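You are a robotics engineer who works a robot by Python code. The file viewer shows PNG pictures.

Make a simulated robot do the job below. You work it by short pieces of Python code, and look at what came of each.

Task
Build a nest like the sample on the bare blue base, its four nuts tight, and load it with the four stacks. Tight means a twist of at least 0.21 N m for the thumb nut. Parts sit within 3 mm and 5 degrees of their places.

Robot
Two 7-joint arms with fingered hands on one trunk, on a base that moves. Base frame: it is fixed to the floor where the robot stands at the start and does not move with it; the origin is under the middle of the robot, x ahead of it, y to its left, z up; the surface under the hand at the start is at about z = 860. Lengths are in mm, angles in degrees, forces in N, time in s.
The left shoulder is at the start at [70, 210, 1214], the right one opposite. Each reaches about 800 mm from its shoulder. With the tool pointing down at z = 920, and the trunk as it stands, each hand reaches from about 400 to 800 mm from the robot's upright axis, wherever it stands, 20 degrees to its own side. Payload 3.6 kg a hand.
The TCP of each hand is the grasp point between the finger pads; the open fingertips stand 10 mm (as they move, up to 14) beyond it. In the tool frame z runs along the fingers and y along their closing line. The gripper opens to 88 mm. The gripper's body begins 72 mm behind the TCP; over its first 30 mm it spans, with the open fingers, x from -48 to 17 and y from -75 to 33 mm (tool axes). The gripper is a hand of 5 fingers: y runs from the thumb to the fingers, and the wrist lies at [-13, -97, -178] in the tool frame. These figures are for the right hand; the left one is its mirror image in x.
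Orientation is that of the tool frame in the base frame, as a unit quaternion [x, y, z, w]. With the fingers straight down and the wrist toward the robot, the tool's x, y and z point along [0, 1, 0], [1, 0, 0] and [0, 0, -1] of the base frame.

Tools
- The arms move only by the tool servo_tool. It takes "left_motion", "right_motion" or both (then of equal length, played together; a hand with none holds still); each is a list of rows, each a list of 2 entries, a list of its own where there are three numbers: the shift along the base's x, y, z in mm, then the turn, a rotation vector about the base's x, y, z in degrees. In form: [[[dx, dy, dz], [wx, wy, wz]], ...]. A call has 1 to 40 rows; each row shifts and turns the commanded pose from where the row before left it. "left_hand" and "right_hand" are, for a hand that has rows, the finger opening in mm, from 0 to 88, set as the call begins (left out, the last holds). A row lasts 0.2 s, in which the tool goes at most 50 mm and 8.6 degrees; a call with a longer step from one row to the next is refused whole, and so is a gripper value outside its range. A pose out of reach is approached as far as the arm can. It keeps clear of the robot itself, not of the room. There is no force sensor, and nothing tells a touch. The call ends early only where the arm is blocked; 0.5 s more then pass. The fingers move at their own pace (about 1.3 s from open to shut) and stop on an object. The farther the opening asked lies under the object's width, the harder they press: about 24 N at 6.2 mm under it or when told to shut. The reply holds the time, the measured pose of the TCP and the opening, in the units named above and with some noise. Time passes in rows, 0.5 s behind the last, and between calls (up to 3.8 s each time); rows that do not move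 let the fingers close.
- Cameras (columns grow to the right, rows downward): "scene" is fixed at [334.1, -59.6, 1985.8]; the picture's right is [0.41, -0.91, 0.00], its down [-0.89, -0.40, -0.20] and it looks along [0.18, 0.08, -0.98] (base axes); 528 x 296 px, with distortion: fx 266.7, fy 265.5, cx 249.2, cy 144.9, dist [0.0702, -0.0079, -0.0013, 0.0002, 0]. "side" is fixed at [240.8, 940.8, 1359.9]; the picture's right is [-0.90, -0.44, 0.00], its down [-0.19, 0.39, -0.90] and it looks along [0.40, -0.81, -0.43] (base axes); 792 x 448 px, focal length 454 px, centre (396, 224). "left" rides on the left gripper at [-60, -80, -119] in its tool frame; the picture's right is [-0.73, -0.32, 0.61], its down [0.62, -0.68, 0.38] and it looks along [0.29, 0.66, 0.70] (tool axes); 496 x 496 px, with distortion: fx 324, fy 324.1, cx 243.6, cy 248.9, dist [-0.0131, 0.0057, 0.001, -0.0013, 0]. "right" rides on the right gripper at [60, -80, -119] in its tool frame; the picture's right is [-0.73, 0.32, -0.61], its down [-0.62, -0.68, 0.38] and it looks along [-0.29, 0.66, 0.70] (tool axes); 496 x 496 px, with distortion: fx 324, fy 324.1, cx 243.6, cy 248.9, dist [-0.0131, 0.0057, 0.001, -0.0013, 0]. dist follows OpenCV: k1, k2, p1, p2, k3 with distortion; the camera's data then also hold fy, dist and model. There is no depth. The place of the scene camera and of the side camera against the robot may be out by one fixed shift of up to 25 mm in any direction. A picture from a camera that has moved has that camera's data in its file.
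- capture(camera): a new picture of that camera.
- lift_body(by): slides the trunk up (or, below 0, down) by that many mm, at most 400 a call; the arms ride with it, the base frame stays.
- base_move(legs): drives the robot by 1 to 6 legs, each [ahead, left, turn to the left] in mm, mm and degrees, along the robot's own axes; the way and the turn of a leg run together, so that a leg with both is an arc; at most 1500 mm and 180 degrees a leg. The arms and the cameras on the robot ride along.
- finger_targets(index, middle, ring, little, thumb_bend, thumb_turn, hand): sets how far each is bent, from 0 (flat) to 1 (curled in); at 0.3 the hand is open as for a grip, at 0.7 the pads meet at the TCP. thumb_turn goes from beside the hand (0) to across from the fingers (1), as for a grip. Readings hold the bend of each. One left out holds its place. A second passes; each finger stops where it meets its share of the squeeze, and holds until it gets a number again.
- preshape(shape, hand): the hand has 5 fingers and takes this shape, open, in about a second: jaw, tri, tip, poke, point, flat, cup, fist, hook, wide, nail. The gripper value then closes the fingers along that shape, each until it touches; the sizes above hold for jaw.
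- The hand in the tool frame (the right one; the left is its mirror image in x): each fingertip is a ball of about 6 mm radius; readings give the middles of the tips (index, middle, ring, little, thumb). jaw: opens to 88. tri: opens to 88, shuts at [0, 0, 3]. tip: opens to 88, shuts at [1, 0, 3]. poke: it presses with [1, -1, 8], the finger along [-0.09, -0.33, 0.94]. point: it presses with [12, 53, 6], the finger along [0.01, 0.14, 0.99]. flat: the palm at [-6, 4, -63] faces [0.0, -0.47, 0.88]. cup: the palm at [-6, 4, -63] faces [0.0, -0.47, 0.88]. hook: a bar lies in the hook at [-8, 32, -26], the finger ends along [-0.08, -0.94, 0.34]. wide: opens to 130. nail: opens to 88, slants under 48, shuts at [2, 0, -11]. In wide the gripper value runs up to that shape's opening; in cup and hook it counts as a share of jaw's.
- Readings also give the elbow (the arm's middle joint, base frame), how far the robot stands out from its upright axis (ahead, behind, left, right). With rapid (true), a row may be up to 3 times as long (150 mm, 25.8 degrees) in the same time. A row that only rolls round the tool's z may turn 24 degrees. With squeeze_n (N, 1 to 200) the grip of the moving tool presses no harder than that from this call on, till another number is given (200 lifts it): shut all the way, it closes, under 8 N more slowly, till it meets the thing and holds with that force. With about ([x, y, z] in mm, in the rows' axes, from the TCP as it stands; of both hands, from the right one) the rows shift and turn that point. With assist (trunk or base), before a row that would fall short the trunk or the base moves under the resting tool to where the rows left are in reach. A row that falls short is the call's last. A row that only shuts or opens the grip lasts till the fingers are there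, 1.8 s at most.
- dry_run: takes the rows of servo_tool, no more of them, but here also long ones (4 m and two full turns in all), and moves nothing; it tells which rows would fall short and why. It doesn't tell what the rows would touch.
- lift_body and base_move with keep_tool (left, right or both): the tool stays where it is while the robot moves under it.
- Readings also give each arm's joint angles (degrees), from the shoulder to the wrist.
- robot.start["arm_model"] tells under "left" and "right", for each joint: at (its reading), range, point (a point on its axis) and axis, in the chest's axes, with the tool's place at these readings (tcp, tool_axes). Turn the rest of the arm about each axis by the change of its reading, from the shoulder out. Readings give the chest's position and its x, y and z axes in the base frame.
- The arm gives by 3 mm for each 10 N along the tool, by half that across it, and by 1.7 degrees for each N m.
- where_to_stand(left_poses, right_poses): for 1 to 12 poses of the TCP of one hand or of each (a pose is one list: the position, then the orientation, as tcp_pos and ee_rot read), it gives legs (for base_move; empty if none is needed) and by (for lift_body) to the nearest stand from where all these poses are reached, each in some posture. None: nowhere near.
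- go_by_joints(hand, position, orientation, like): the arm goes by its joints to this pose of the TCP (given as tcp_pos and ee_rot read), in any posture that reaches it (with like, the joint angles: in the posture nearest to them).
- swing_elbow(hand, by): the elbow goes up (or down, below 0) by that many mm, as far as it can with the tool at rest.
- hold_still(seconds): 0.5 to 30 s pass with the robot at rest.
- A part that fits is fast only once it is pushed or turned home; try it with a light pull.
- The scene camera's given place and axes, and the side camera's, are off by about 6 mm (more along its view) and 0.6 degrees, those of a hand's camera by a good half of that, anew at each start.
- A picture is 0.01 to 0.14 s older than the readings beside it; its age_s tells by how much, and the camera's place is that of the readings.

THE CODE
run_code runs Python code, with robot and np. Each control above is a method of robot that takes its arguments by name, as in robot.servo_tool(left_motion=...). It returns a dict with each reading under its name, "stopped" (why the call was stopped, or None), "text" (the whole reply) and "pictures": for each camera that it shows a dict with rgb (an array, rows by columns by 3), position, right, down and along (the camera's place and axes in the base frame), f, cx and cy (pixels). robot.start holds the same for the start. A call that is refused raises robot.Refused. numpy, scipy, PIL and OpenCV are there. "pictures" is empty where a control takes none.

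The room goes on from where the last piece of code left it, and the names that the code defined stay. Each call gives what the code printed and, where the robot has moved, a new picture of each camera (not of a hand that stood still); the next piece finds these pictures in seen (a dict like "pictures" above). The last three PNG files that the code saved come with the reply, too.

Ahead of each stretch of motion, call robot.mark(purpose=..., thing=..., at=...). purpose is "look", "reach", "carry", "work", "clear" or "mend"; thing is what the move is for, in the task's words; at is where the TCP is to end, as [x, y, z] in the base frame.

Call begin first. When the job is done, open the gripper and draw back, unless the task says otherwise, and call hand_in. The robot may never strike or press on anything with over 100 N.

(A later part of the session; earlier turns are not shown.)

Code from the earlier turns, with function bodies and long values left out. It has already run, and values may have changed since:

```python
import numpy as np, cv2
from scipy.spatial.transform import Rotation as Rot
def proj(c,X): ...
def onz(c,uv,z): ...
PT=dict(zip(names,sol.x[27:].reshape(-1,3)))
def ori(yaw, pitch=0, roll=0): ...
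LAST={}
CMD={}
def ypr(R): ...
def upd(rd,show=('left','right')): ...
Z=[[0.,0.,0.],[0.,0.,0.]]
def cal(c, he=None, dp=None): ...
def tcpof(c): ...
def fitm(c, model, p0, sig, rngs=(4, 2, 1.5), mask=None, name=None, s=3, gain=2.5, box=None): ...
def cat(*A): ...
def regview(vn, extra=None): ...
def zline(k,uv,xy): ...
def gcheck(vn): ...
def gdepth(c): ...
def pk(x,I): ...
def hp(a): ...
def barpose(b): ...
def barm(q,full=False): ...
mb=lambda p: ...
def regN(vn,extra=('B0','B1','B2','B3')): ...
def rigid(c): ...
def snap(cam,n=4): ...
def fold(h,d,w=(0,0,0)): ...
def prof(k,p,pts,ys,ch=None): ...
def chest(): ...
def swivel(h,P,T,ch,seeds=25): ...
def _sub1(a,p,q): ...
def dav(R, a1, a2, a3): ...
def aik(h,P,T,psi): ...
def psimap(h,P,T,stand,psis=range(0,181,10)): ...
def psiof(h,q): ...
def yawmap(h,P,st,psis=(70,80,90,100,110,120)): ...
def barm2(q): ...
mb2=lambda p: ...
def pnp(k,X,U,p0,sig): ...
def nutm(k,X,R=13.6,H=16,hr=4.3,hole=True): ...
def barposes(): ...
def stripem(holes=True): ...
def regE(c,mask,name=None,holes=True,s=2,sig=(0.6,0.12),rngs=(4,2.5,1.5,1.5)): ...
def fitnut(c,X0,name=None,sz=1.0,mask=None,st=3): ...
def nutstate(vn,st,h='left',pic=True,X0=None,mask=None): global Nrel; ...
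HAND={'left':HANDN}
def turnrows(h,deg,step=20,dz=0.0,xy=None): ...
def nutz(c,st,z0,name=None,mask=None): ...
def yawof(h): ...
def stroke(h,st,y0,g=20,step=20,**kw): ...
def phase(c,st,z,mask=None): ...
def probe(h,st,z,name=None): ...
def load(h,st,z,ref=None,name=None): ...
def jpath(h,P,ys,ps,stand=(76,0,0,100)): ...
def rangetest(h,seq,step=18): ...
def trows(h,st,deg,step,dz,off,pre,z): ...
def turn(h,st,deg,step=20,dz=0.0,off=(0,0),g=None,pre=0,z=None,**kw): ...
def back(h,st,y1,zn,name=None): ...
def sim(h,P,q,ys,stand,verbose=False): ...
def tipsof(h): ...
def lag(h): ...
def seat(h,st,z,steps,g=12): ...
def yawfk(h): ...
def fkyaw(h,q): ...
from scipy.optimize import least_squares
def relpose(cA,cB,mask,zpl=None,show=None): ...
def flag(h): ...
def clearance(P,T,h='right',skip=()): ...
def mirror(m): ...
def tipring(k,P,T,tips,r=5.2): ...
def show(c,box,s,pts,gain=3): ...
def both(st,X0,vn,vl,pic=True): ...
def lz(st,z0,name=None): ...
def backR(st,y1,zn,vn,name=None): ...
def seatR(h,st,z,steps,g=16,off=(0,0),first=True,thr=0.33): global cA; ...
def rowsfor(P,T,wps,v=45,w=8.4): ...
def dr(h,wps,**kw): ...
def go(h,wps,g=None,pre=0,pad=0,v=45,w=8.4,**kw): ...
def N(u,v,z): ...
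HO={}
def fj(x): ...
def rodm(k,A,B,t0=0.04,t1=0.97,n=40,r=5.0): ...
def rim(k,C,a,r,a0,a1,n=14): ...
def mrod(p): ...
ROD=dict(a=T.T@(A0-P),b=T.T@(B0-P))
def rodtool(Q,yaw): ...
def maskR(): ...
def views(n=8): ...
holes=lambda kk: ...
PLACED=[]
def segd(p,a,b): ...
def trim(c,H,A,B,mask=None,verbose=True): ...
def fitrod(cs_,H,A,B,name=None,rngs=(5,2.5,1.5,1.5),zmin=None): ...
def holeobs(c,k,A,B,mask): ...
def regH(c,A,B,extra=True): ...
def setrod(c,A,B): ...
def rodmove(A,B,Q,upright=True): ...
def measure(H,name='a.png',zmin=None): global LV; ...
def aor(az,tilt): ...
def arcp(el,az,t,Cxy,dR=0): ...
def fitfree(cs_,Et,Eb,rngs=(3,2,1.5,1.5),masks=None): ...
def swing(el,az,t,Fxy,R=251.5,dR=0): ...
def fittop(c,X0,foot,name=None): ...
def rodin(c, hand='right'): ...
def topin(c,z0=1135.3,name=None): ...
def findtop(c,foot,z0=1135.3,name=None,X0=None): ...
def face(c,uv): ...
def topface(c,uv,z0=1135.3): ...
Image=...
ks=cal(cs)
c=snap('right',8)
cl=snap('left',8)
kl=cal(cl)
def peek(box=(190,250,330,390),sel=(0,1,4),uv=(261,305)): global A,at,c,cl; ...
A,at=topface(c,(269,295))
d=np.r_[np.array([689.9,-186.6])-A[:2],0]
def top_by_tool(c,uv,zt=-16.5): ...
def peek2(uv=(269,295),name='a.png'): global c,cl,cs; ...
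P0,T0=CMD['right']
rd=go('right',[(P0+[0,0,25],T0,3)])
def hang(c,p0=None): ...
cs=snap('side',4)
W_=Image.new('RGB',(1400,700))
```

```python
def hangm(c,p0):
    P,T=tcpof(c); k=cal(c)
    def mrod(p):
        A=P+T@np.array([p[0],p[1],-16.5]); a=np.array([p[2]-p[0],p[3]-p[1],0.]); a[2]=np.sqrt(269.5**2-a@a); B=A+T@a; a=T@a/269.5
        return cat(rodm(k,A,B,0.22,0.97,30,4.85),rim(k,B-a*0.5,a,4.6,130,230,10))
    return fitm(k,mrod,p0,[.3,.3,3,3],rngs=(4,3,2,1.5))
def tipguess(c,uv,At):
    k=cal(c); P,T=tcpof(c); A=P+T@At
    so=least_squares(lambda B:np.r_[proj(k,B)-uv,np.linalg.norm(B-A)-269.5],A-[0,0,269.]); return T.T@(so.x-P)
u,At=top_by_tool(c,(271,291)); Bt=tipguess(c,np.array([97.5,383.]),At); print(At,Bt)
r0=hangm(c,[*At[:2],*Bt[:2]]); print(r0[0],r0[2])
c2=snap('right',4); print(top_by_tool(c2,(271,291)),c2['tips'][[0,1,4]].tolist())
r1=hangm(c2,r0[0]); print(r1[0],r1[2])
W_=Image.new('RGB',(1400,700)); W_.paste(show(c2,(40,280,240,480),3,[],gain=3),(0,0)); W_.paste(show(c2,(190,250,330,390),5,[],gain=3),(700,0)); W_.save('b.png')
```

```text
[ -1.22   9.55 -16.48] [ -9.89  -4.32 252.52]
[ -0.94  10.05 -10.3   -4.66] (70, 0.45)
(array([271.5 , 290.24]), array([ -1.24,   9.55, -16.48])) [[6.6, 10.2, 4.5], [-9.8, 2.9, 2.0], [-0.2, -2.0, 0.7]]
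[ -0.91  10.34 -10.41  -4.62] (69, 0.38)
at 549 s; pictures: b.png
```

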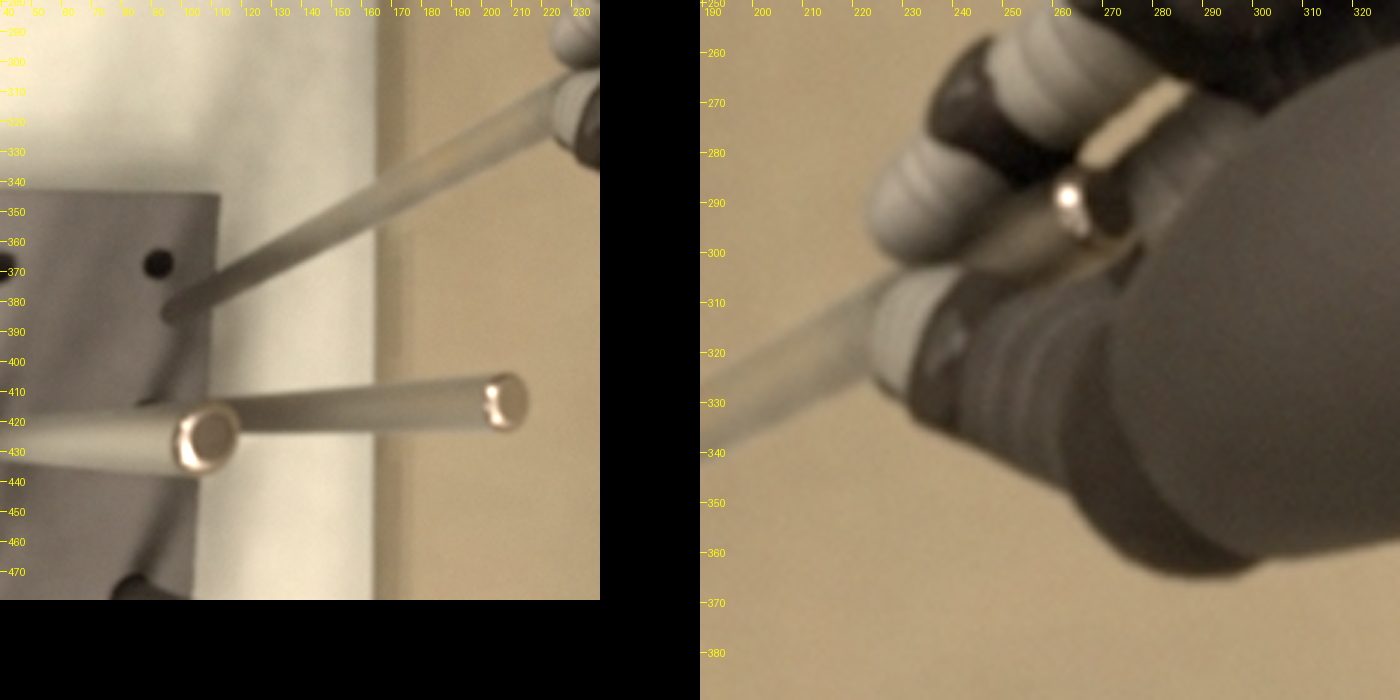

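```python
p=r1[0]; a=np.array([p[2]-p[0],p[3]-p[1],0.]); a[2]=np.sqrt(269.5**2-a@a)
ROD.update(a=np.array([p[0],p[1],-16.5]),b=np.array([p[0],p[1],-16.5])+a); print(ROD)
H=HO['Rnc']
P1,T1=rodtool(H+[0,0,10],45); print(P1,ypr(T1))
P0,T0=CMD['right']
from scipy.spatial.transform import Slerp
def smooth(P0,T0,P1,T1,n,via=None,zup=0):
    # n rows, eased; optional quadratic via point; zup: extra height bump
    sl=Slerp([0,1],Rot.from_matrix([T0,T1])); out=[]
    for i in range(1,n+1):
        t=i/n; s=t*t*(3-2*t)
        P=P0+(P1-P0)*s if via is None else (1-s)**2*P0+2*s*(1-s)*np.array(via,float)+s*s*P1
        P=P+np.array([0,0,zup*4*s*(1-s)]); out.append((P,sl(s).as_matrix()))
    return out
def torows(P,T,ps):
    rows=[]
    for Q,R in ps:
        rows.append([(Q-P).tolist(),np.degrees(Rot.from_matrix(R@T.T).as_rotvec()).tolist()]); P,T=Q,R
    return rows
def play(right=None,left=None,rg=None,lg=None,dry=False,**kw):
    a={}; n=max(len(x) for x in (right,left) if x is not None)
    for h,ps in (('right',right),('left',left)):
        if ps is not None: a[h+'_motion']=torows(*CMD[h],ps)+[Z]*(n-len(ps))
    t=robot.dry_run(**a)['text']
    if dry: return t
    if not t.startswith('every row'): raise RuntimeError(t)
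    if rg is not None: a['right_hand']=float(rg)
    if lg is not None: a['left_hand']=float(lg)
    rd=robot.servo_tool(**a,**kw)
    for h,ps in (('right',right),('left',left)):
        if ps is not None: CMD[h]=(np.array(ps[-1][0],float),ps[-1][1])
    upd(rd,[h for h,ps in (('right',right),('left',left)) if ps is not None])
    x=[l for l in rd['text'].split('\n') if not l.startswith(('time','left_','right_','trunk','robot x','stands','chest','left joints','right joints'))]
    if x or rd.get('stopped'): print(x,rd.get('stopped')); raise RuntimeError('fell short')
    return rd
R_=smooth(P0,T0,P1,T1,18,via=[(P0[0]+P1[0])/2-20,(P0[1]+P1[1])/2+20,1195])
for Q,R in R_: print((Q+R@ROD['b']).round(0),end=' ')
L_=smooth(*CMD['left'],np.array([552,351,985.]),ori(-110),12,via=[590,260,1110])
print(play(R_,L_,dry=True))
print({n:PT[n].round(0) for n in ('sFL','sFR','sNL','sNR')})
```

```text
{'a': array([ -0.91,  10.34, -16.5 ]), 'b': array([-10.41,  -4.62, 252.42])}
[ 424.16   86.94 1160.29] [45.06  3.18  2.02]
[ 685. -202.  920.] [ 678. -193.  922.] [ 666. -180.  923.] [ 651. -163.  925.] [ 633. -143.  926.] [ 614. -120.  928.] [593. -96. 929.] [571. -71. 929.] [550. -46. 928.] [529. -22. 927.] [509.   1. 925.] [491.  23. 922.] [474.  43. 919.] [460.  59. 916.] [448.  73. 913.] [439.  84. 910.] [434.  90. 908.] [432.  93. 908.] every row is in reach
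left fingertips at the last pose, as now bent (base frame): [[543.0, 348.0, 980.0], [558.0, 343.0, 981.0], [574.0, 351.0, 1030.0], [584.0, 349.0, 1035.0], [556.0, 361.0, 981.0]]
right fingertips at the last pose, as now bent (base frame): [[426.0, 101.0, 1158.0], [432.0, 84.0, 1159.0], [432.0, 66.0, 1212.0], [438.0, 59.0, 1217.0], [421.0, 87.0, 1160.0]]
{'sFL': array([562., 166., 909.]), 'sFR': array([534.,  59., 909.]), 'sNL': array([418., 202., 909.]), 'sNR': array([391.,  96., 910.])}
at 549 s; pictures: scene, side
```

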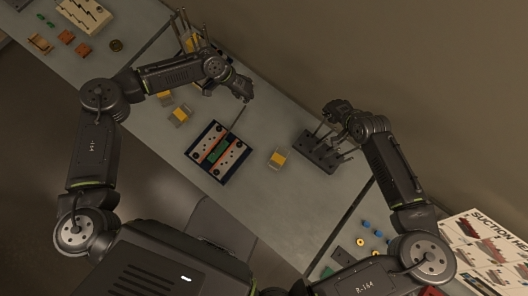

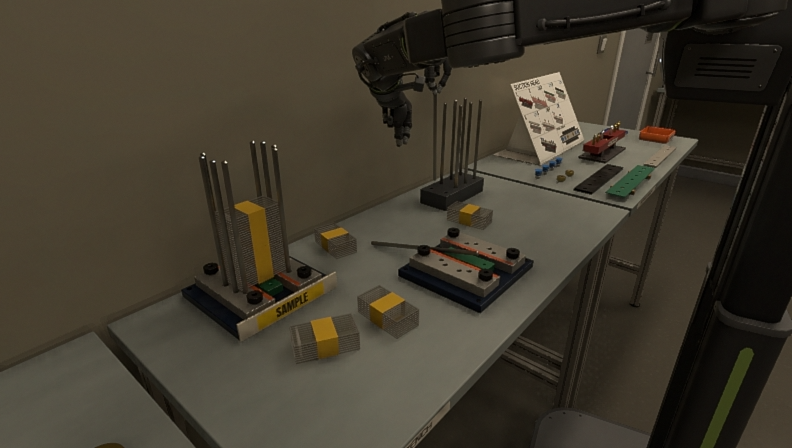

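```python
robot.mark(purpose='carry',thing='rod',at=P1.round(0).tolist())
rd=play(R_,L_,lg=70)
print(tipsof('right'),rd['right_shape'])
c=snap('right',4); u,At=top_by_tool(c,(271,291)); print(u,At)
r1=hangm(c,r1[0]); print(r1[0],r1[2])
W_=Image.new('RGB',(1400,700)); W_.paste(show(c,(20,280,240,500),3,[proj(cal(c),H)],gain=3),(0,0)); W_.paste(show(c,(190,250,330,390),5,[],gain=3),(700,0)); W_.save('b.png')
```

```text
t=553.7 right pos [ 422.6   88.9 1162.3] ypr [44.87  3.06  1.89] gap 0.0 err [-1.6  2.   2. ] rot [-0.18 -0.   -0.18]
t=553.7 left pos [552.2 352.9 984.5] ypr [-109.58    0.21    0.15] gap 72.8 err [ 0.2  1.9 -0.5] rot [-0.25 -0.07  0.42]
[[7.1, 8.1, 3.8], [-10.9, 8.4, 2.7], [-1.2, -2.7, 2.3]] fingers
[277.82 285.08] [ -3.99  15.06 -15.84]
[-6.6  10.02 -9.28 -5.69] (61, 0.54)
at 555 s; pictures: scene, right, left, side, b.png
```

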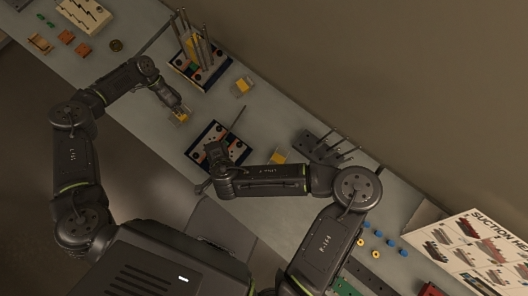

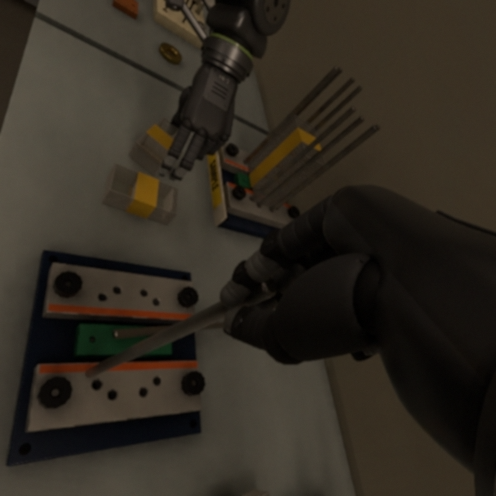

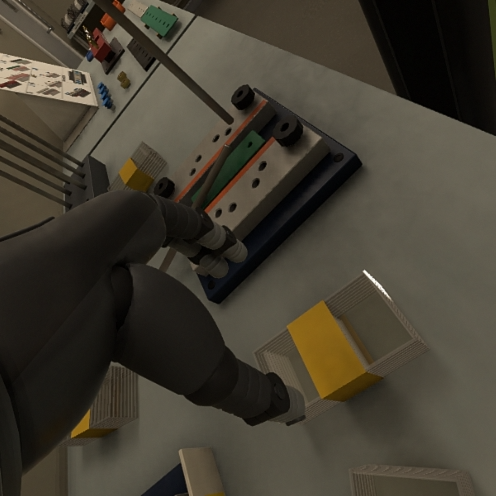

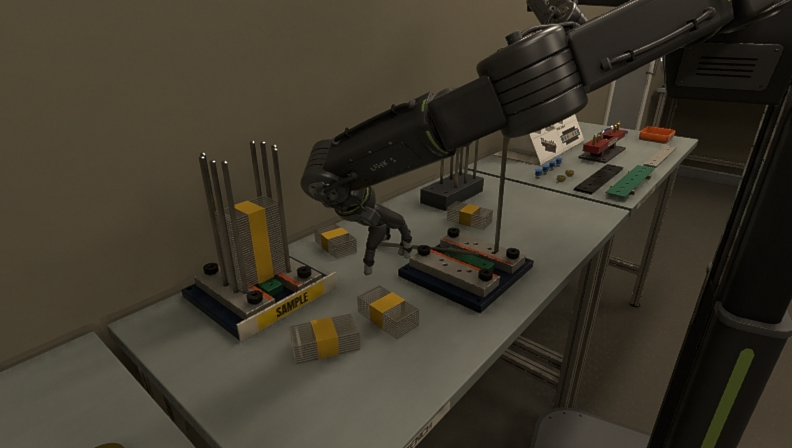

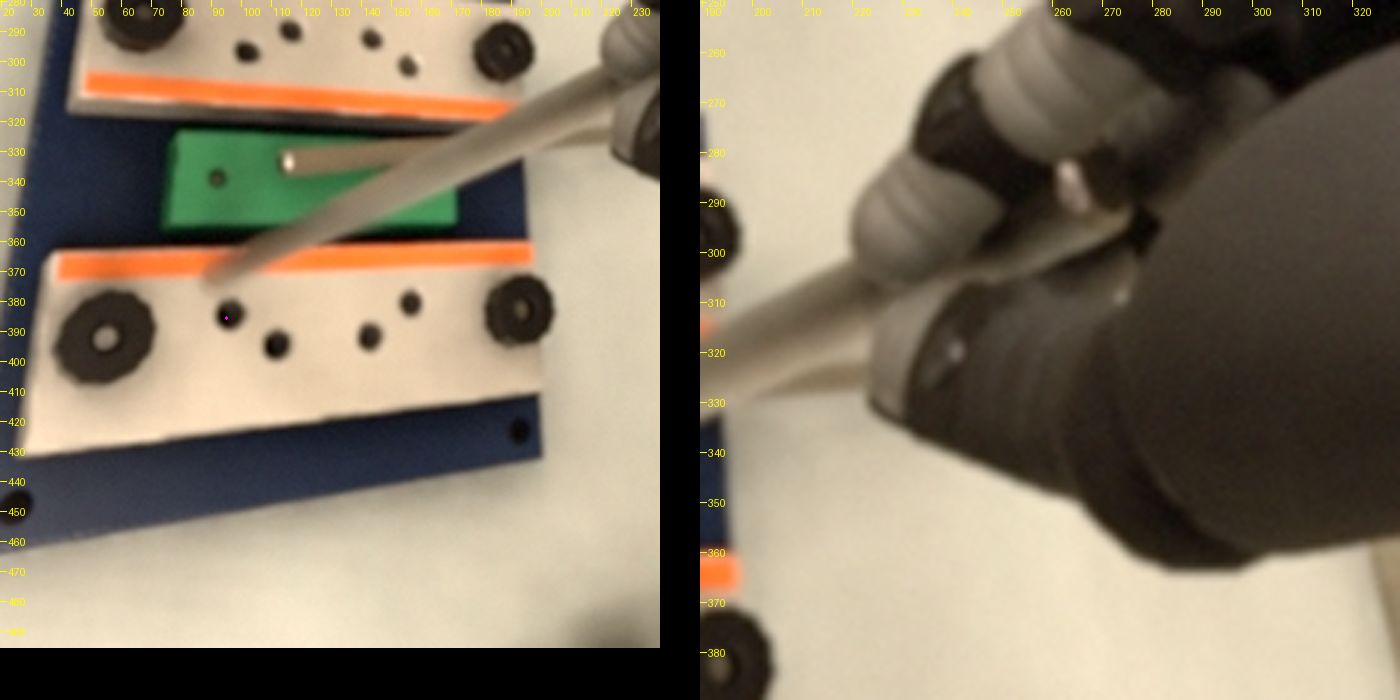

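```python
c=snap('right',4)
At=T0.T@np.zeros(3)
k=cal(c); P,T=tcpof(c); At=T.T@(onz(k,np.array([270.5,286.5]),P[2]+16.5)-P); Bt=tipguess(c,np.array([90.5,372.]),At); print(At,Bt)
ROD.update(a=At,b=Bt)
A,B=measure(H)
```

```text
[ -0.4   11.37 -15.92] [  2.12   1.17 253.37]
  regE dp [-1.95 -1.93  1.48  0.01  0.01 -0.1 ] n 280 med 0.31 |  regE dp [-0.45 -2.38 -2.46 -0.07 -0.1   0.05] n 227 med 0.3 |
   regH [-0.3  -1.24 -1.91  0.01  0.04 -0.06] 12 rms [0.41 0.27]
   trim right [0.04 0.08] 8 [0.21 0.19]
   trim left [-0.07  0.07] 7 [0.23 0.19]
   trim side [0.15 0.02] 7 [1.73 0.4 ]
  ROD tip-hole [-5.65 15.12 10.78] top-hole [  0.6    1.32 279.82] tilt [ 1.33 -2.93] L 269.5 [('right', 124, 0.3), ('left', 109, 0.31), ('side', 118, 0.24)]
   in tool [ -1.8  12.8 -16. ] [  3.7   3.5 253.3] [[7.1, 8.1, 3.8], [-10.9, 8.4, 2.7], [-1.2, -2.7, 2.3]]
at 555 s; pictures: a.png
```

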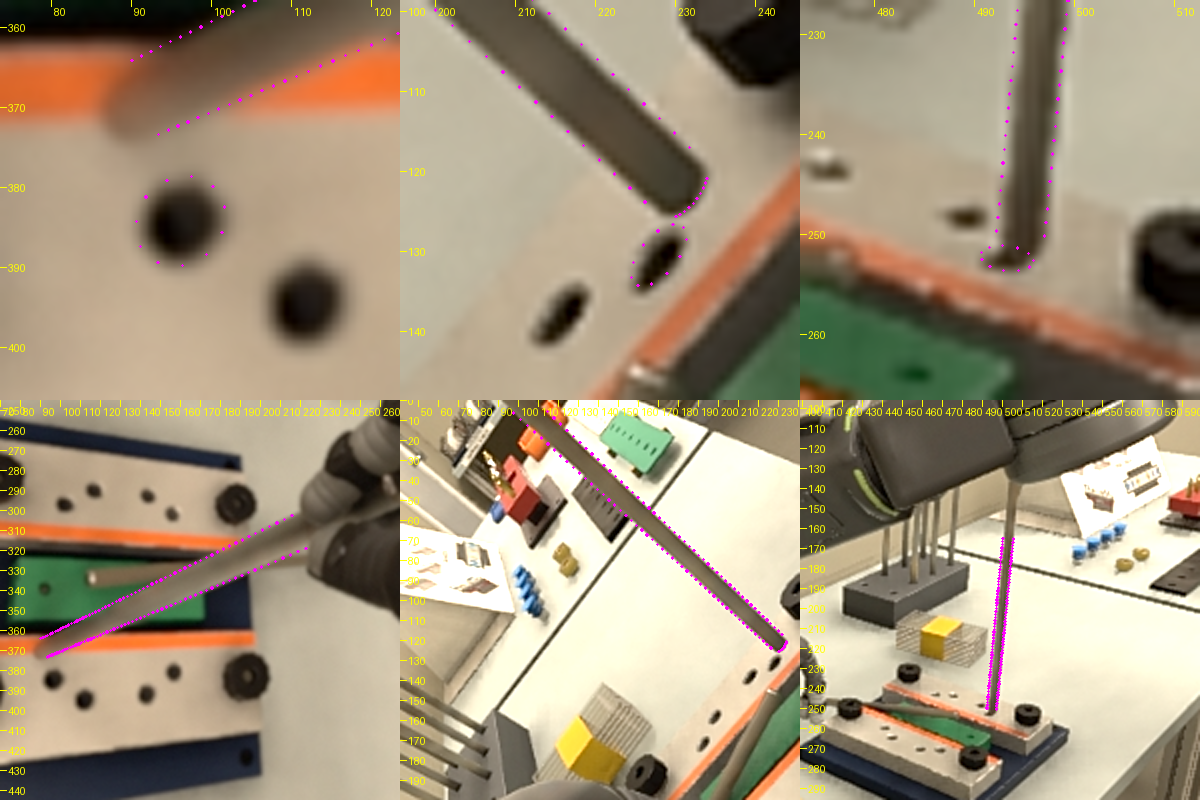

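```python
P1,T1=rodmove(A,B,H+[0,0,4.0])
rd=play(smooth(*CMD['right'],P1,T1,5))
print(tipsof('right'))
def measure(H,name='a.png',zmin=None,rngs=(7,4,2.5,1.5,1.5)):
    global LV
    c,cl,cs=LV=views(6); P,T=tcpof(c); A,B=P+T@ROD['a'],P+T@ROD['b']
    if zmin: B=np.r_[H[:2],B[2]]
    regH(c,A,B); P,T=tcpof(c); A,B=P+T@ROD['a'],P+T@ROD['b']
    if zmin: B=np.r_[H[:2],B[2]]
    A,B=fitrod([c,cl,cs],H,A,B,name,rngs=rngs,zmin=zmin); setrod(c,A,B); return A,B
A,B=measure(H)
show(LV[0],(190,250,330,390),5,[],gain=3).save('b.png')
```

```text
t=556.2 right pos [ 422.8   87.2 1154.7] ypr [44.92  1.75 -0.64] gap 0.0 err [-1.2  2.5  0.6] rot [ 0.04  0.46 -0.13]
[[7.1, 8.1, 3.8], [-10.9, 8.4, 2.7], [-1.2, -2.7, 2.3]]
  regE dp [-0.91 -2.08  1.39 -0.05  0.03  0.  ] n 276 med 0.3 |  regE dp [-0.33 -2.27 -2.35 -0.06 -0.09  0.02] n 229 med 0.29 |
   regH [ 0.68 -1.75 -1.89  0.    0.   -0.03] 11 rms [0.49 0.24]
   trim right [0.03 0.1 ] 7 [0.19 0.19]
   trim left [-0.05  0.05] 7 [0.22 0.18]
   trim side [0.21 0.02] 6 [0.12 0.2 ]
  ROD tip-hole [-2.6   5.12  3.66] top-hole [  0.19   0.16 272.29] tilt [ 0.59 -1.06] L 268.7 [('right', 126, 0.45), ('left', 115, 0.32), ('side', 120, 0.23)]
   in tool [ -1.2  12.3 -15.2] [  7.3   5.2 253.3] [[7.1, 8.1, 3.8], [-10.9, 8.4, 2.7], [-1.2, -2.7, 2.3]]
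at 556 s; pictures: scene, right, side, a.png, b.png
```

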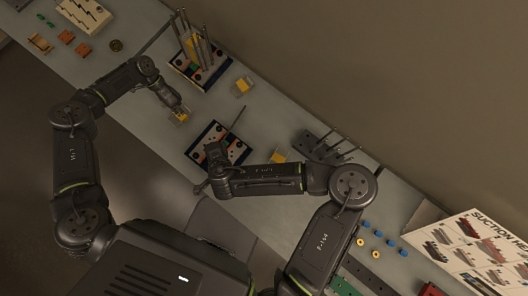

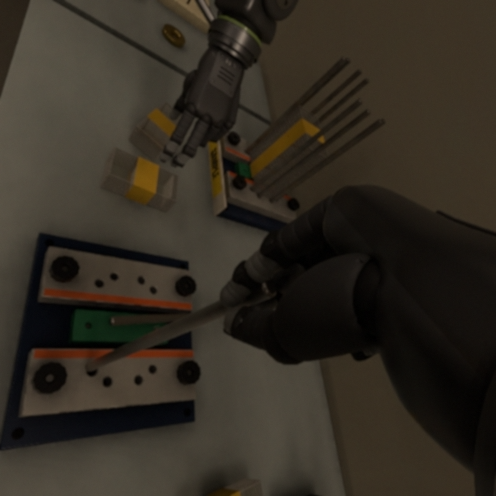

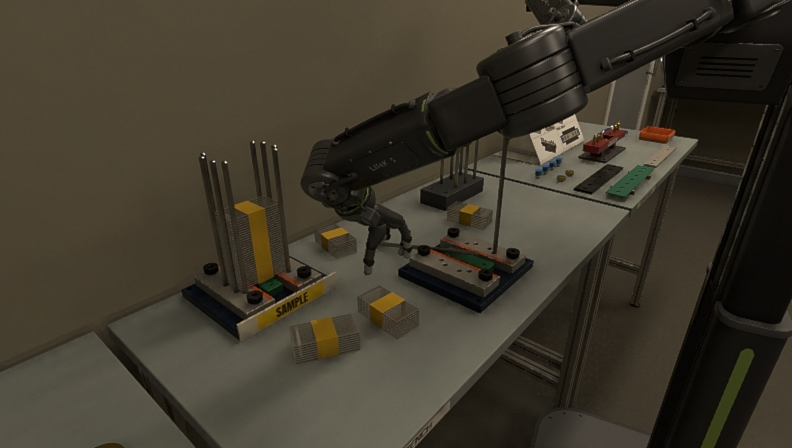

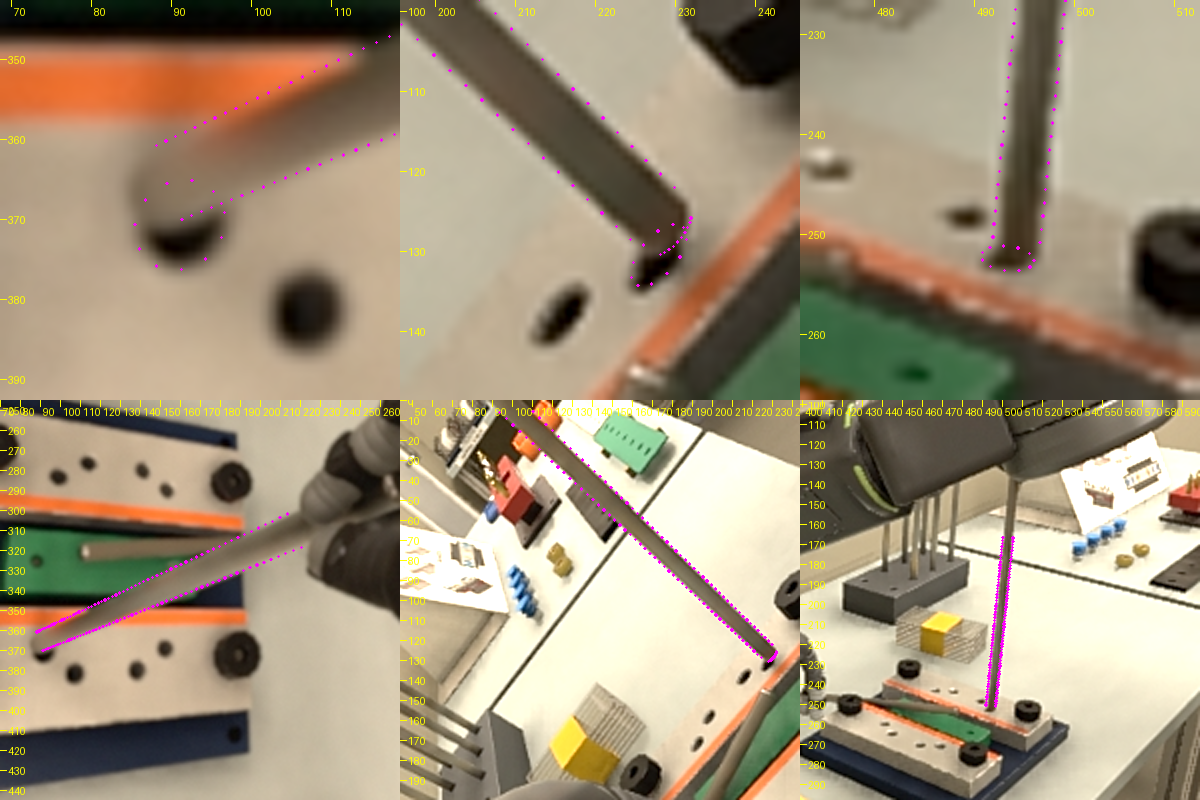

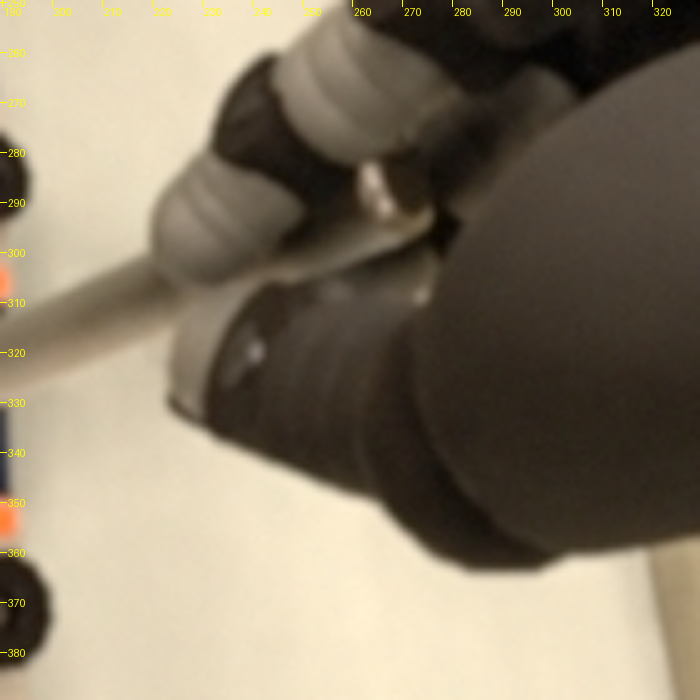

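```python
P1,T1=rodmove(A,B,H+[0,0,3.0],upright=False)
rd=play(smooth(*CMD['right'],P1,T1,3))
A,B=measure(H)
```

```text
t=557.3 right pos [ 424.3   82.3 1155.2] ypr [44.92  1.9  -0.7 ] gap 0.0 err [-2.3  2.7  1.7] rot [ 0.11  0.31 -0.13]
  regE dp [-0.37 -1.89  2.41  0.06  0.08 -0.03] n 277 med 0.31 |  regE dp [-0.37 -2.42 -2.33 -0.04 -0.09  0.04] n 225 med 0.29 |
   regH [ 1.15 -1.11 -0.99  0.05  0.01 -0.06] 11 rms [0.48 0.25]
   trim right [-0.01  0.09] 7 [0.2  0.15]
   trim left [-0.02  0.02] 7 [0.24 0.17]
   trim side [0.18 0.02] 6 [0.16 0.2 ]
  ROD tip-hole [-0.3  -0.2  -0.94] top-hole [  1.88  -4.45 270.98] tilt [ 0.46 -0.9 ] L 272.0 [('right', 126, 0.44), ('left', 119, 0.3), ('side', 120, 0.23)]
   in tool [ -1.3  12.8 -14.6] [  6.4   5.3 257.1] [[7.1, 8.1, 3.8], [-10.9, 8.4, 2.7], [-1.2, -2.7, 2.3]]
at 557 s; pictures: scene, right, side, a.png
```

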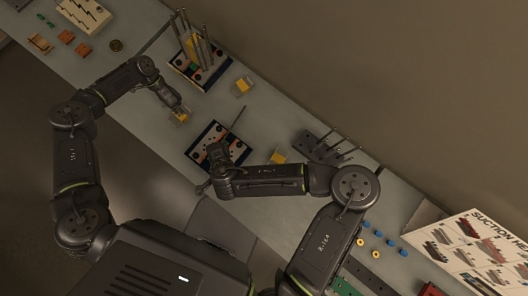

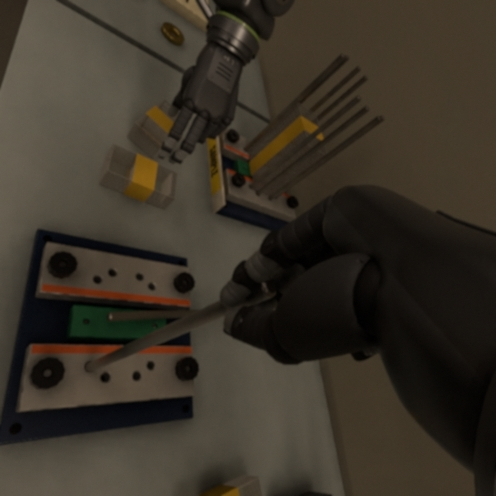

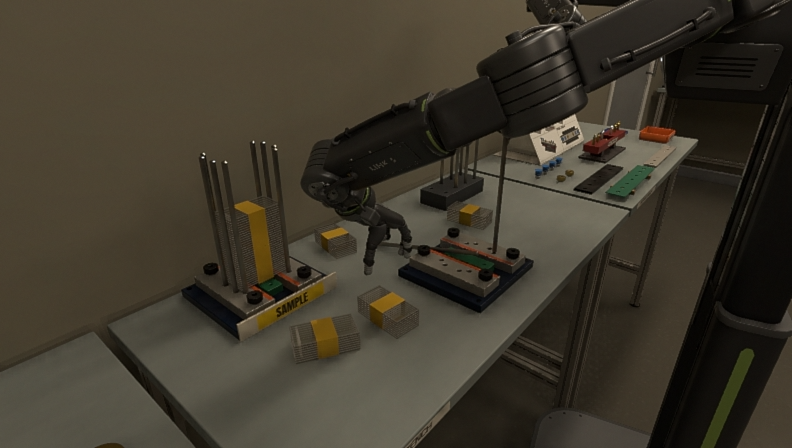

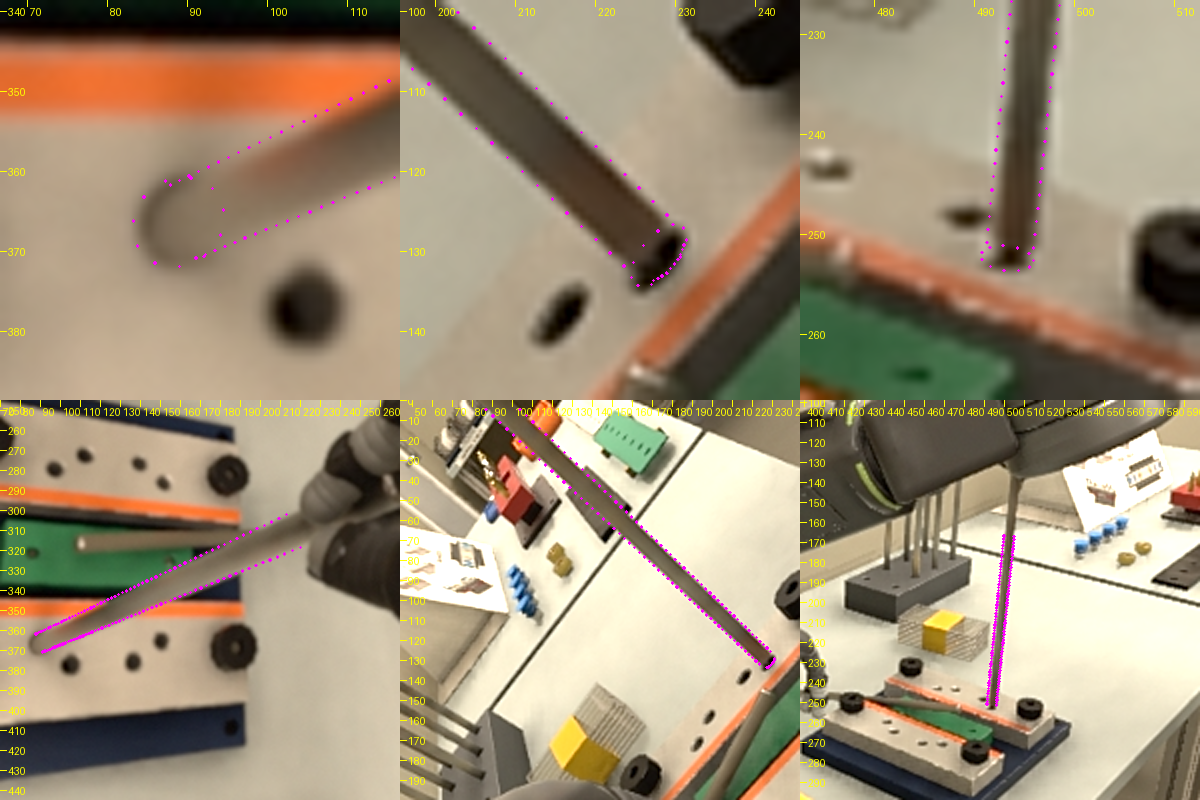

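```python
ROD['b']=ROD['a']+(ROD['b']-ROD['a'])/np.linalg.norm(ROD['b']-ROD['a'])*269.5
P0,T0=CMD['right']; dxy=np.r_[(H-A)[:2],0]
ps=[(P0+[0,0,-3.5],T0),(P0+[0,0,-6.5],T0),(P0+dxy*0.5+[0,0,-8.5],T0),(P0+dxy+[0,0,-11],T0),(P0+dxy+[0,0,-15],T0)]
rd=play(ps); print(tipsof('right'))
A,B=measure(H,zmin=H[2]+2)
show(LV[0],(190,250,330,390),5,[],gain=3).save('b.png')
```

```text
t=558.7 right pos [ 421.9   85.9 1141.1] ypr [44.81  1.9  -0.7 ] gap 0.0 err [-2.8  1.8  2.6] rot [ 0.11  0.31 -0.24]
[[6.2, 5.3, 3.4], [-10.4, 9.9, 4.5], [-1.2, -2.7, 2.3]]
  regE dp [-2.16 -1.07  1.39  0.02  0.15 -0.14] n 269 med 0.3 |  regE dp [-1.1  -1.6  -1.81 -0.08 -0.08  0.04] n 222 med 0.3 |
   regH [-0.79 -0.72 -2.09  0.08  0.04 -0.11] 11 rms [0.49 0.24]
   trim right [0.03 0.12] 7 [0.19 0.15]
   trim left [-0.09  0.1 ] 6 [0.24 0.12]
   trim side [0.23 0.02] 6 [0.13 0.2 ]
  ROD tip-hole [  0.7    0.69 -15.51] top-hole [  4.58   6.1  253.8 ] tilt [0.83 1.15] L 269.4 [('right', 126, 0.32), ('left', 119, 0.3), ('side', 120, 0.25)]
   in tool [  0.1  20.  -10.6] [  2.1   4.1 258.3] [[6.2, 5.3, 3.4], [-10.4, 9.9, 4.5], [-1.2, -2.7, 2.3]]
at 559 s; pictures: scene, right, side, a.png, b.png
```

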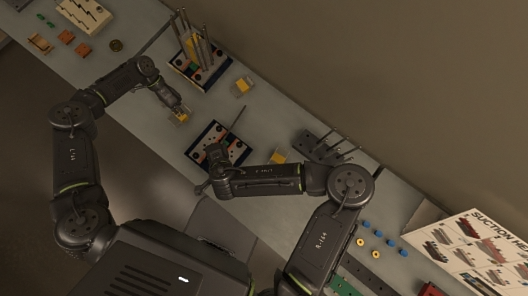

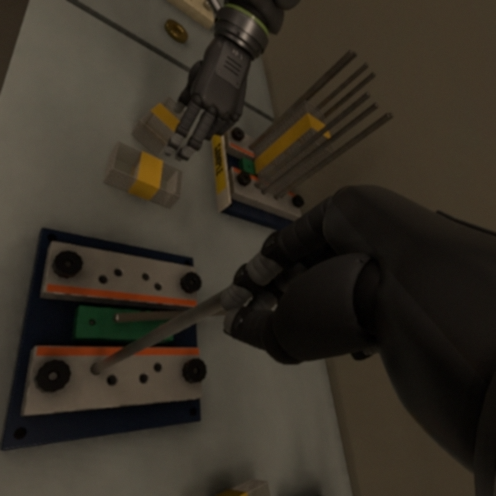

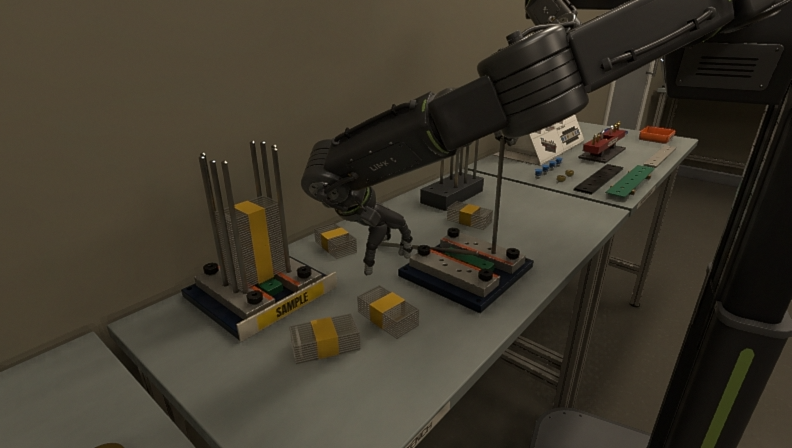

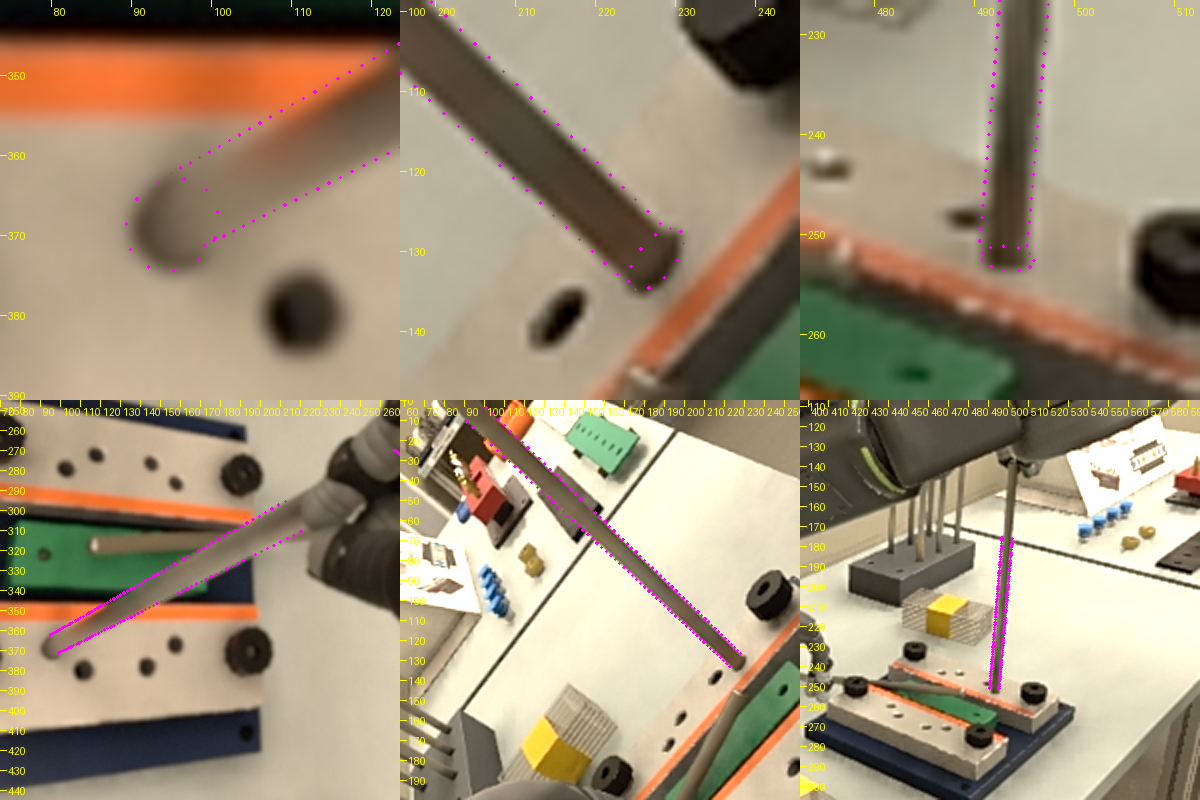

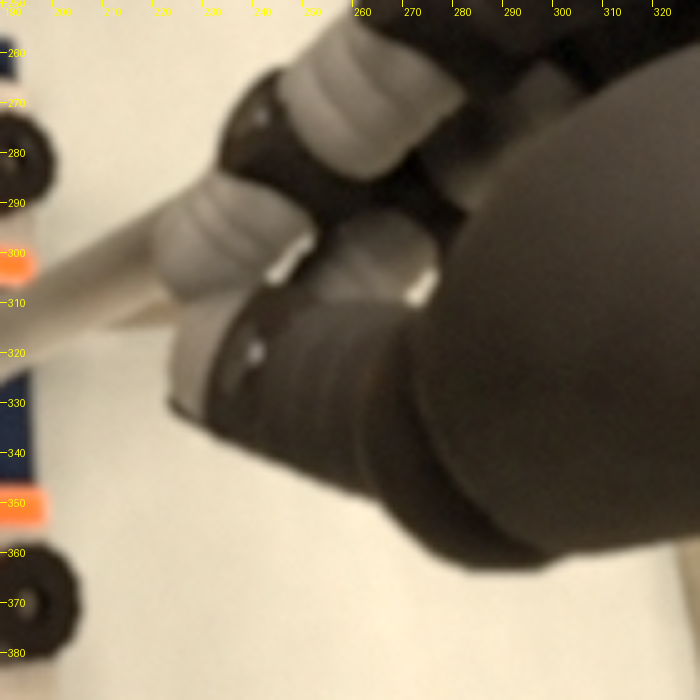

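```python
PLACED.append('Rnc')
robot.mark(purpose='clear',thing='rod',at=[415,78,1170])
P0,T0=CMD['right']
ps=[(P0+[-3,-3,1],T0),(P0+[-6,-6,10],T0)]
P1=np.r_[PT['fN1'][:2]+[1.5,-1.0],1155.]
ps+=smooth(ps[-1][0],T0,P1,ori(45),11,via=[430,60,1200])
print([p[0].round(0).tolist() for p in ps])
rd=play(ps)
cl=snap('left',6); cs=snap('side',6); cc=snap('scene',6)
regE(cl,HAND['left'],sig=(1.5,0.15)); kl=cal(cl); ks=cal(cs)
H=HO['Rnc']
W_=Image.new('RGB',(1400,700)); u=proj(ks,H+[0,0,247]).astype(int)
W_.paste(show(cs,(u[0]-25,u[1]-25,u[0]+25,u[1]+25),14,[proj(ks,H+[0,0,z]) for z in (240,245,250,255)],gain=2.5),(0,0))
u=proj(kl,H).astype(int); W_.paste(show(cl,(u[0]-35,u[1]-35,u[0]+35,u[1]+35),10,[proj(kl,H)],gain=2),(700,0)); W_.save('a.png')
```

```text
[[422.0, 81.0, 1139.0], [419.0, 78.0, 1148.0], [419.0, 77.0, 1151.0], [422.0, 73.0, 1157.0], [429.0, 63.0, 1164.0], [443.0, 43.0, 1171.0], [464.0, 13.0, 1175.0], [493.0, -28.0, 1176.0], [527.0, -77.0, 1173.0], [564.0, -129.0, 1168.0], [597.0, -177.0, 1162.0], [621.0, -211.0, 1157.0], [630.0, -224.0, 1155.0]]
Traceback (most recent call last):
  File "code219", line 8, in <module>
    rd=play(ps)
  File "code213", line 29, in play
    rd=robot.servo_tool(**a,**kw)
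Refused: row 8 steps farther than a row can; nothing moved
at 559 s; pictures: scene, side
```

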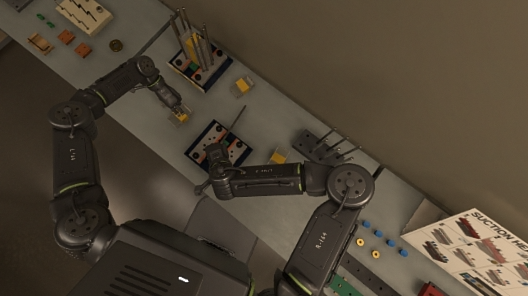

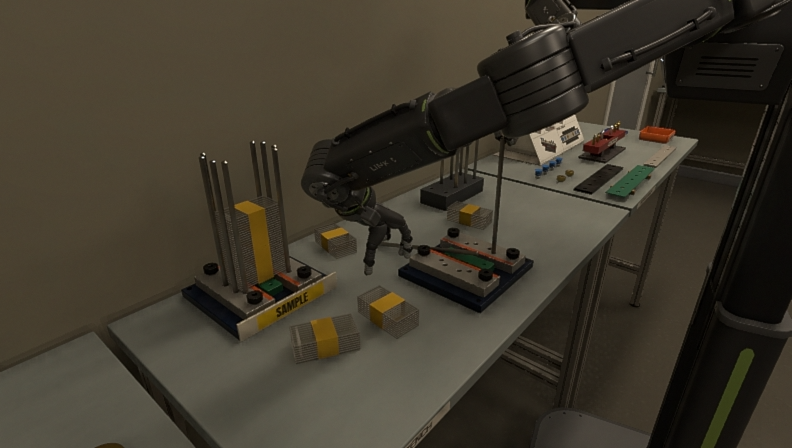

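```python
def curve(ctrl,T0,T1,v=45,acc=14,w=8.0,rot=(0,1),v0=0,v1=0,r=30):
    # polyline with rounded corners, trapezoid speed; returns poses per row
    C=[np.array(p,float) for p in ctrl]; pts=[C[0]]
    for i in range(1,len(C)-1):
        a,b,c_=C[i-1],C[i],C[i+1]; la,lc=np.linalg.norm(b-a),np.linalg.norm(c_-b); ri=r[i-1] if np.ndim(r) else r
        ra=min(ri,la*(0.5 if i>1 else 0.9)); rc=min(ri,lc*(0.5 if i<len(C)-2 else 0.9))
        p,q=b+(a-b)/la*ra,b+(c_-b)/lc*rc
        pts+=[(1-t)**2*p+2*t*(1-t)*b+t*t*q for t in np.linspace(0,1,21)]
    pts.append(C[-1]); pts=np.array(pts); S=np.r_[0,np.cumsum(np.linalg.norm(np.diff(pts,axis=0),axis=1)+1e-9)]; L=S[-1]
    ang=np.degrees(Rot.from_matrix(T1@T0.T).magnitude()); sl=Slerp([0,1],Rot.from_matrix([T0,T1]))
    for n in range(1,60):
        i=np.arange(n); st=np.minimum(np.minimum(v,v0+acc*(i+0.7)),v1+acc*(n-1-i+0.7))
        if st.sum()<L: continue
        s=np.cumsum(st)/st.sum(); f=np.clip((s-rot[0])/(rot[1]-rot[0]),0,1)
        if ang*np.diff(np.r_[0,f]).max()<=w: break
    return [(np.array([np.interp(x*L,S,pts[:,j]) for j in range(3)]),sl(g).as_matrix()) for x,g in zip(s,f)]
P0,T0=CMD['right']
rd=play([(P0+[-3,-3,1],T0),(P0+[-6,-6,11],T0),(P0+[-6,-9,26],T0)])
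c=snap('right',6); cl=snap('left',6); cs=snap('side',6)
regE(c,HAND['right'],sig=(1.5,0.2),rngs=(3,2,1.5,1.5)); k=cal(c); ks=cal(cs)
H=HO['Rnc']
W_=Image.new('RGB',(1400,700)); u=proj(ks,H+[0,0,247]).astype(int)
W_.paste(show(cs,(u[0]-25,u[1]-25,u[0]+25,u[1]+25),14,[proj(ks,H+[0,0,z]) for z in (240,245,250,255)],gain=2.5),(0,0))
u=proj(k,H+[0,0,247]).astype(int); W_.paste(show(c,(u[0]-35,u[1]-35,u[0]+35,u[1]+35),10,[proj(k,H+[0,0,z]) for z in (240,245,250,255)],gain=3),(700,0)); W_.save('a.png')
```

```text
t=559.8 right pos [ 416.    77.3 1166.2] ypr [44.81  1.9  -0.7 ] gap 0.0 err [-2.7  2.2  1.7] rot [ 0.11  0.31 -0.24]
  regE dp [-1.22 -2.2   2.23  0.03  0.1  -0.1 ] n 273 med 0.31
at 560 s; pictures: scene, right, side, a.png
```

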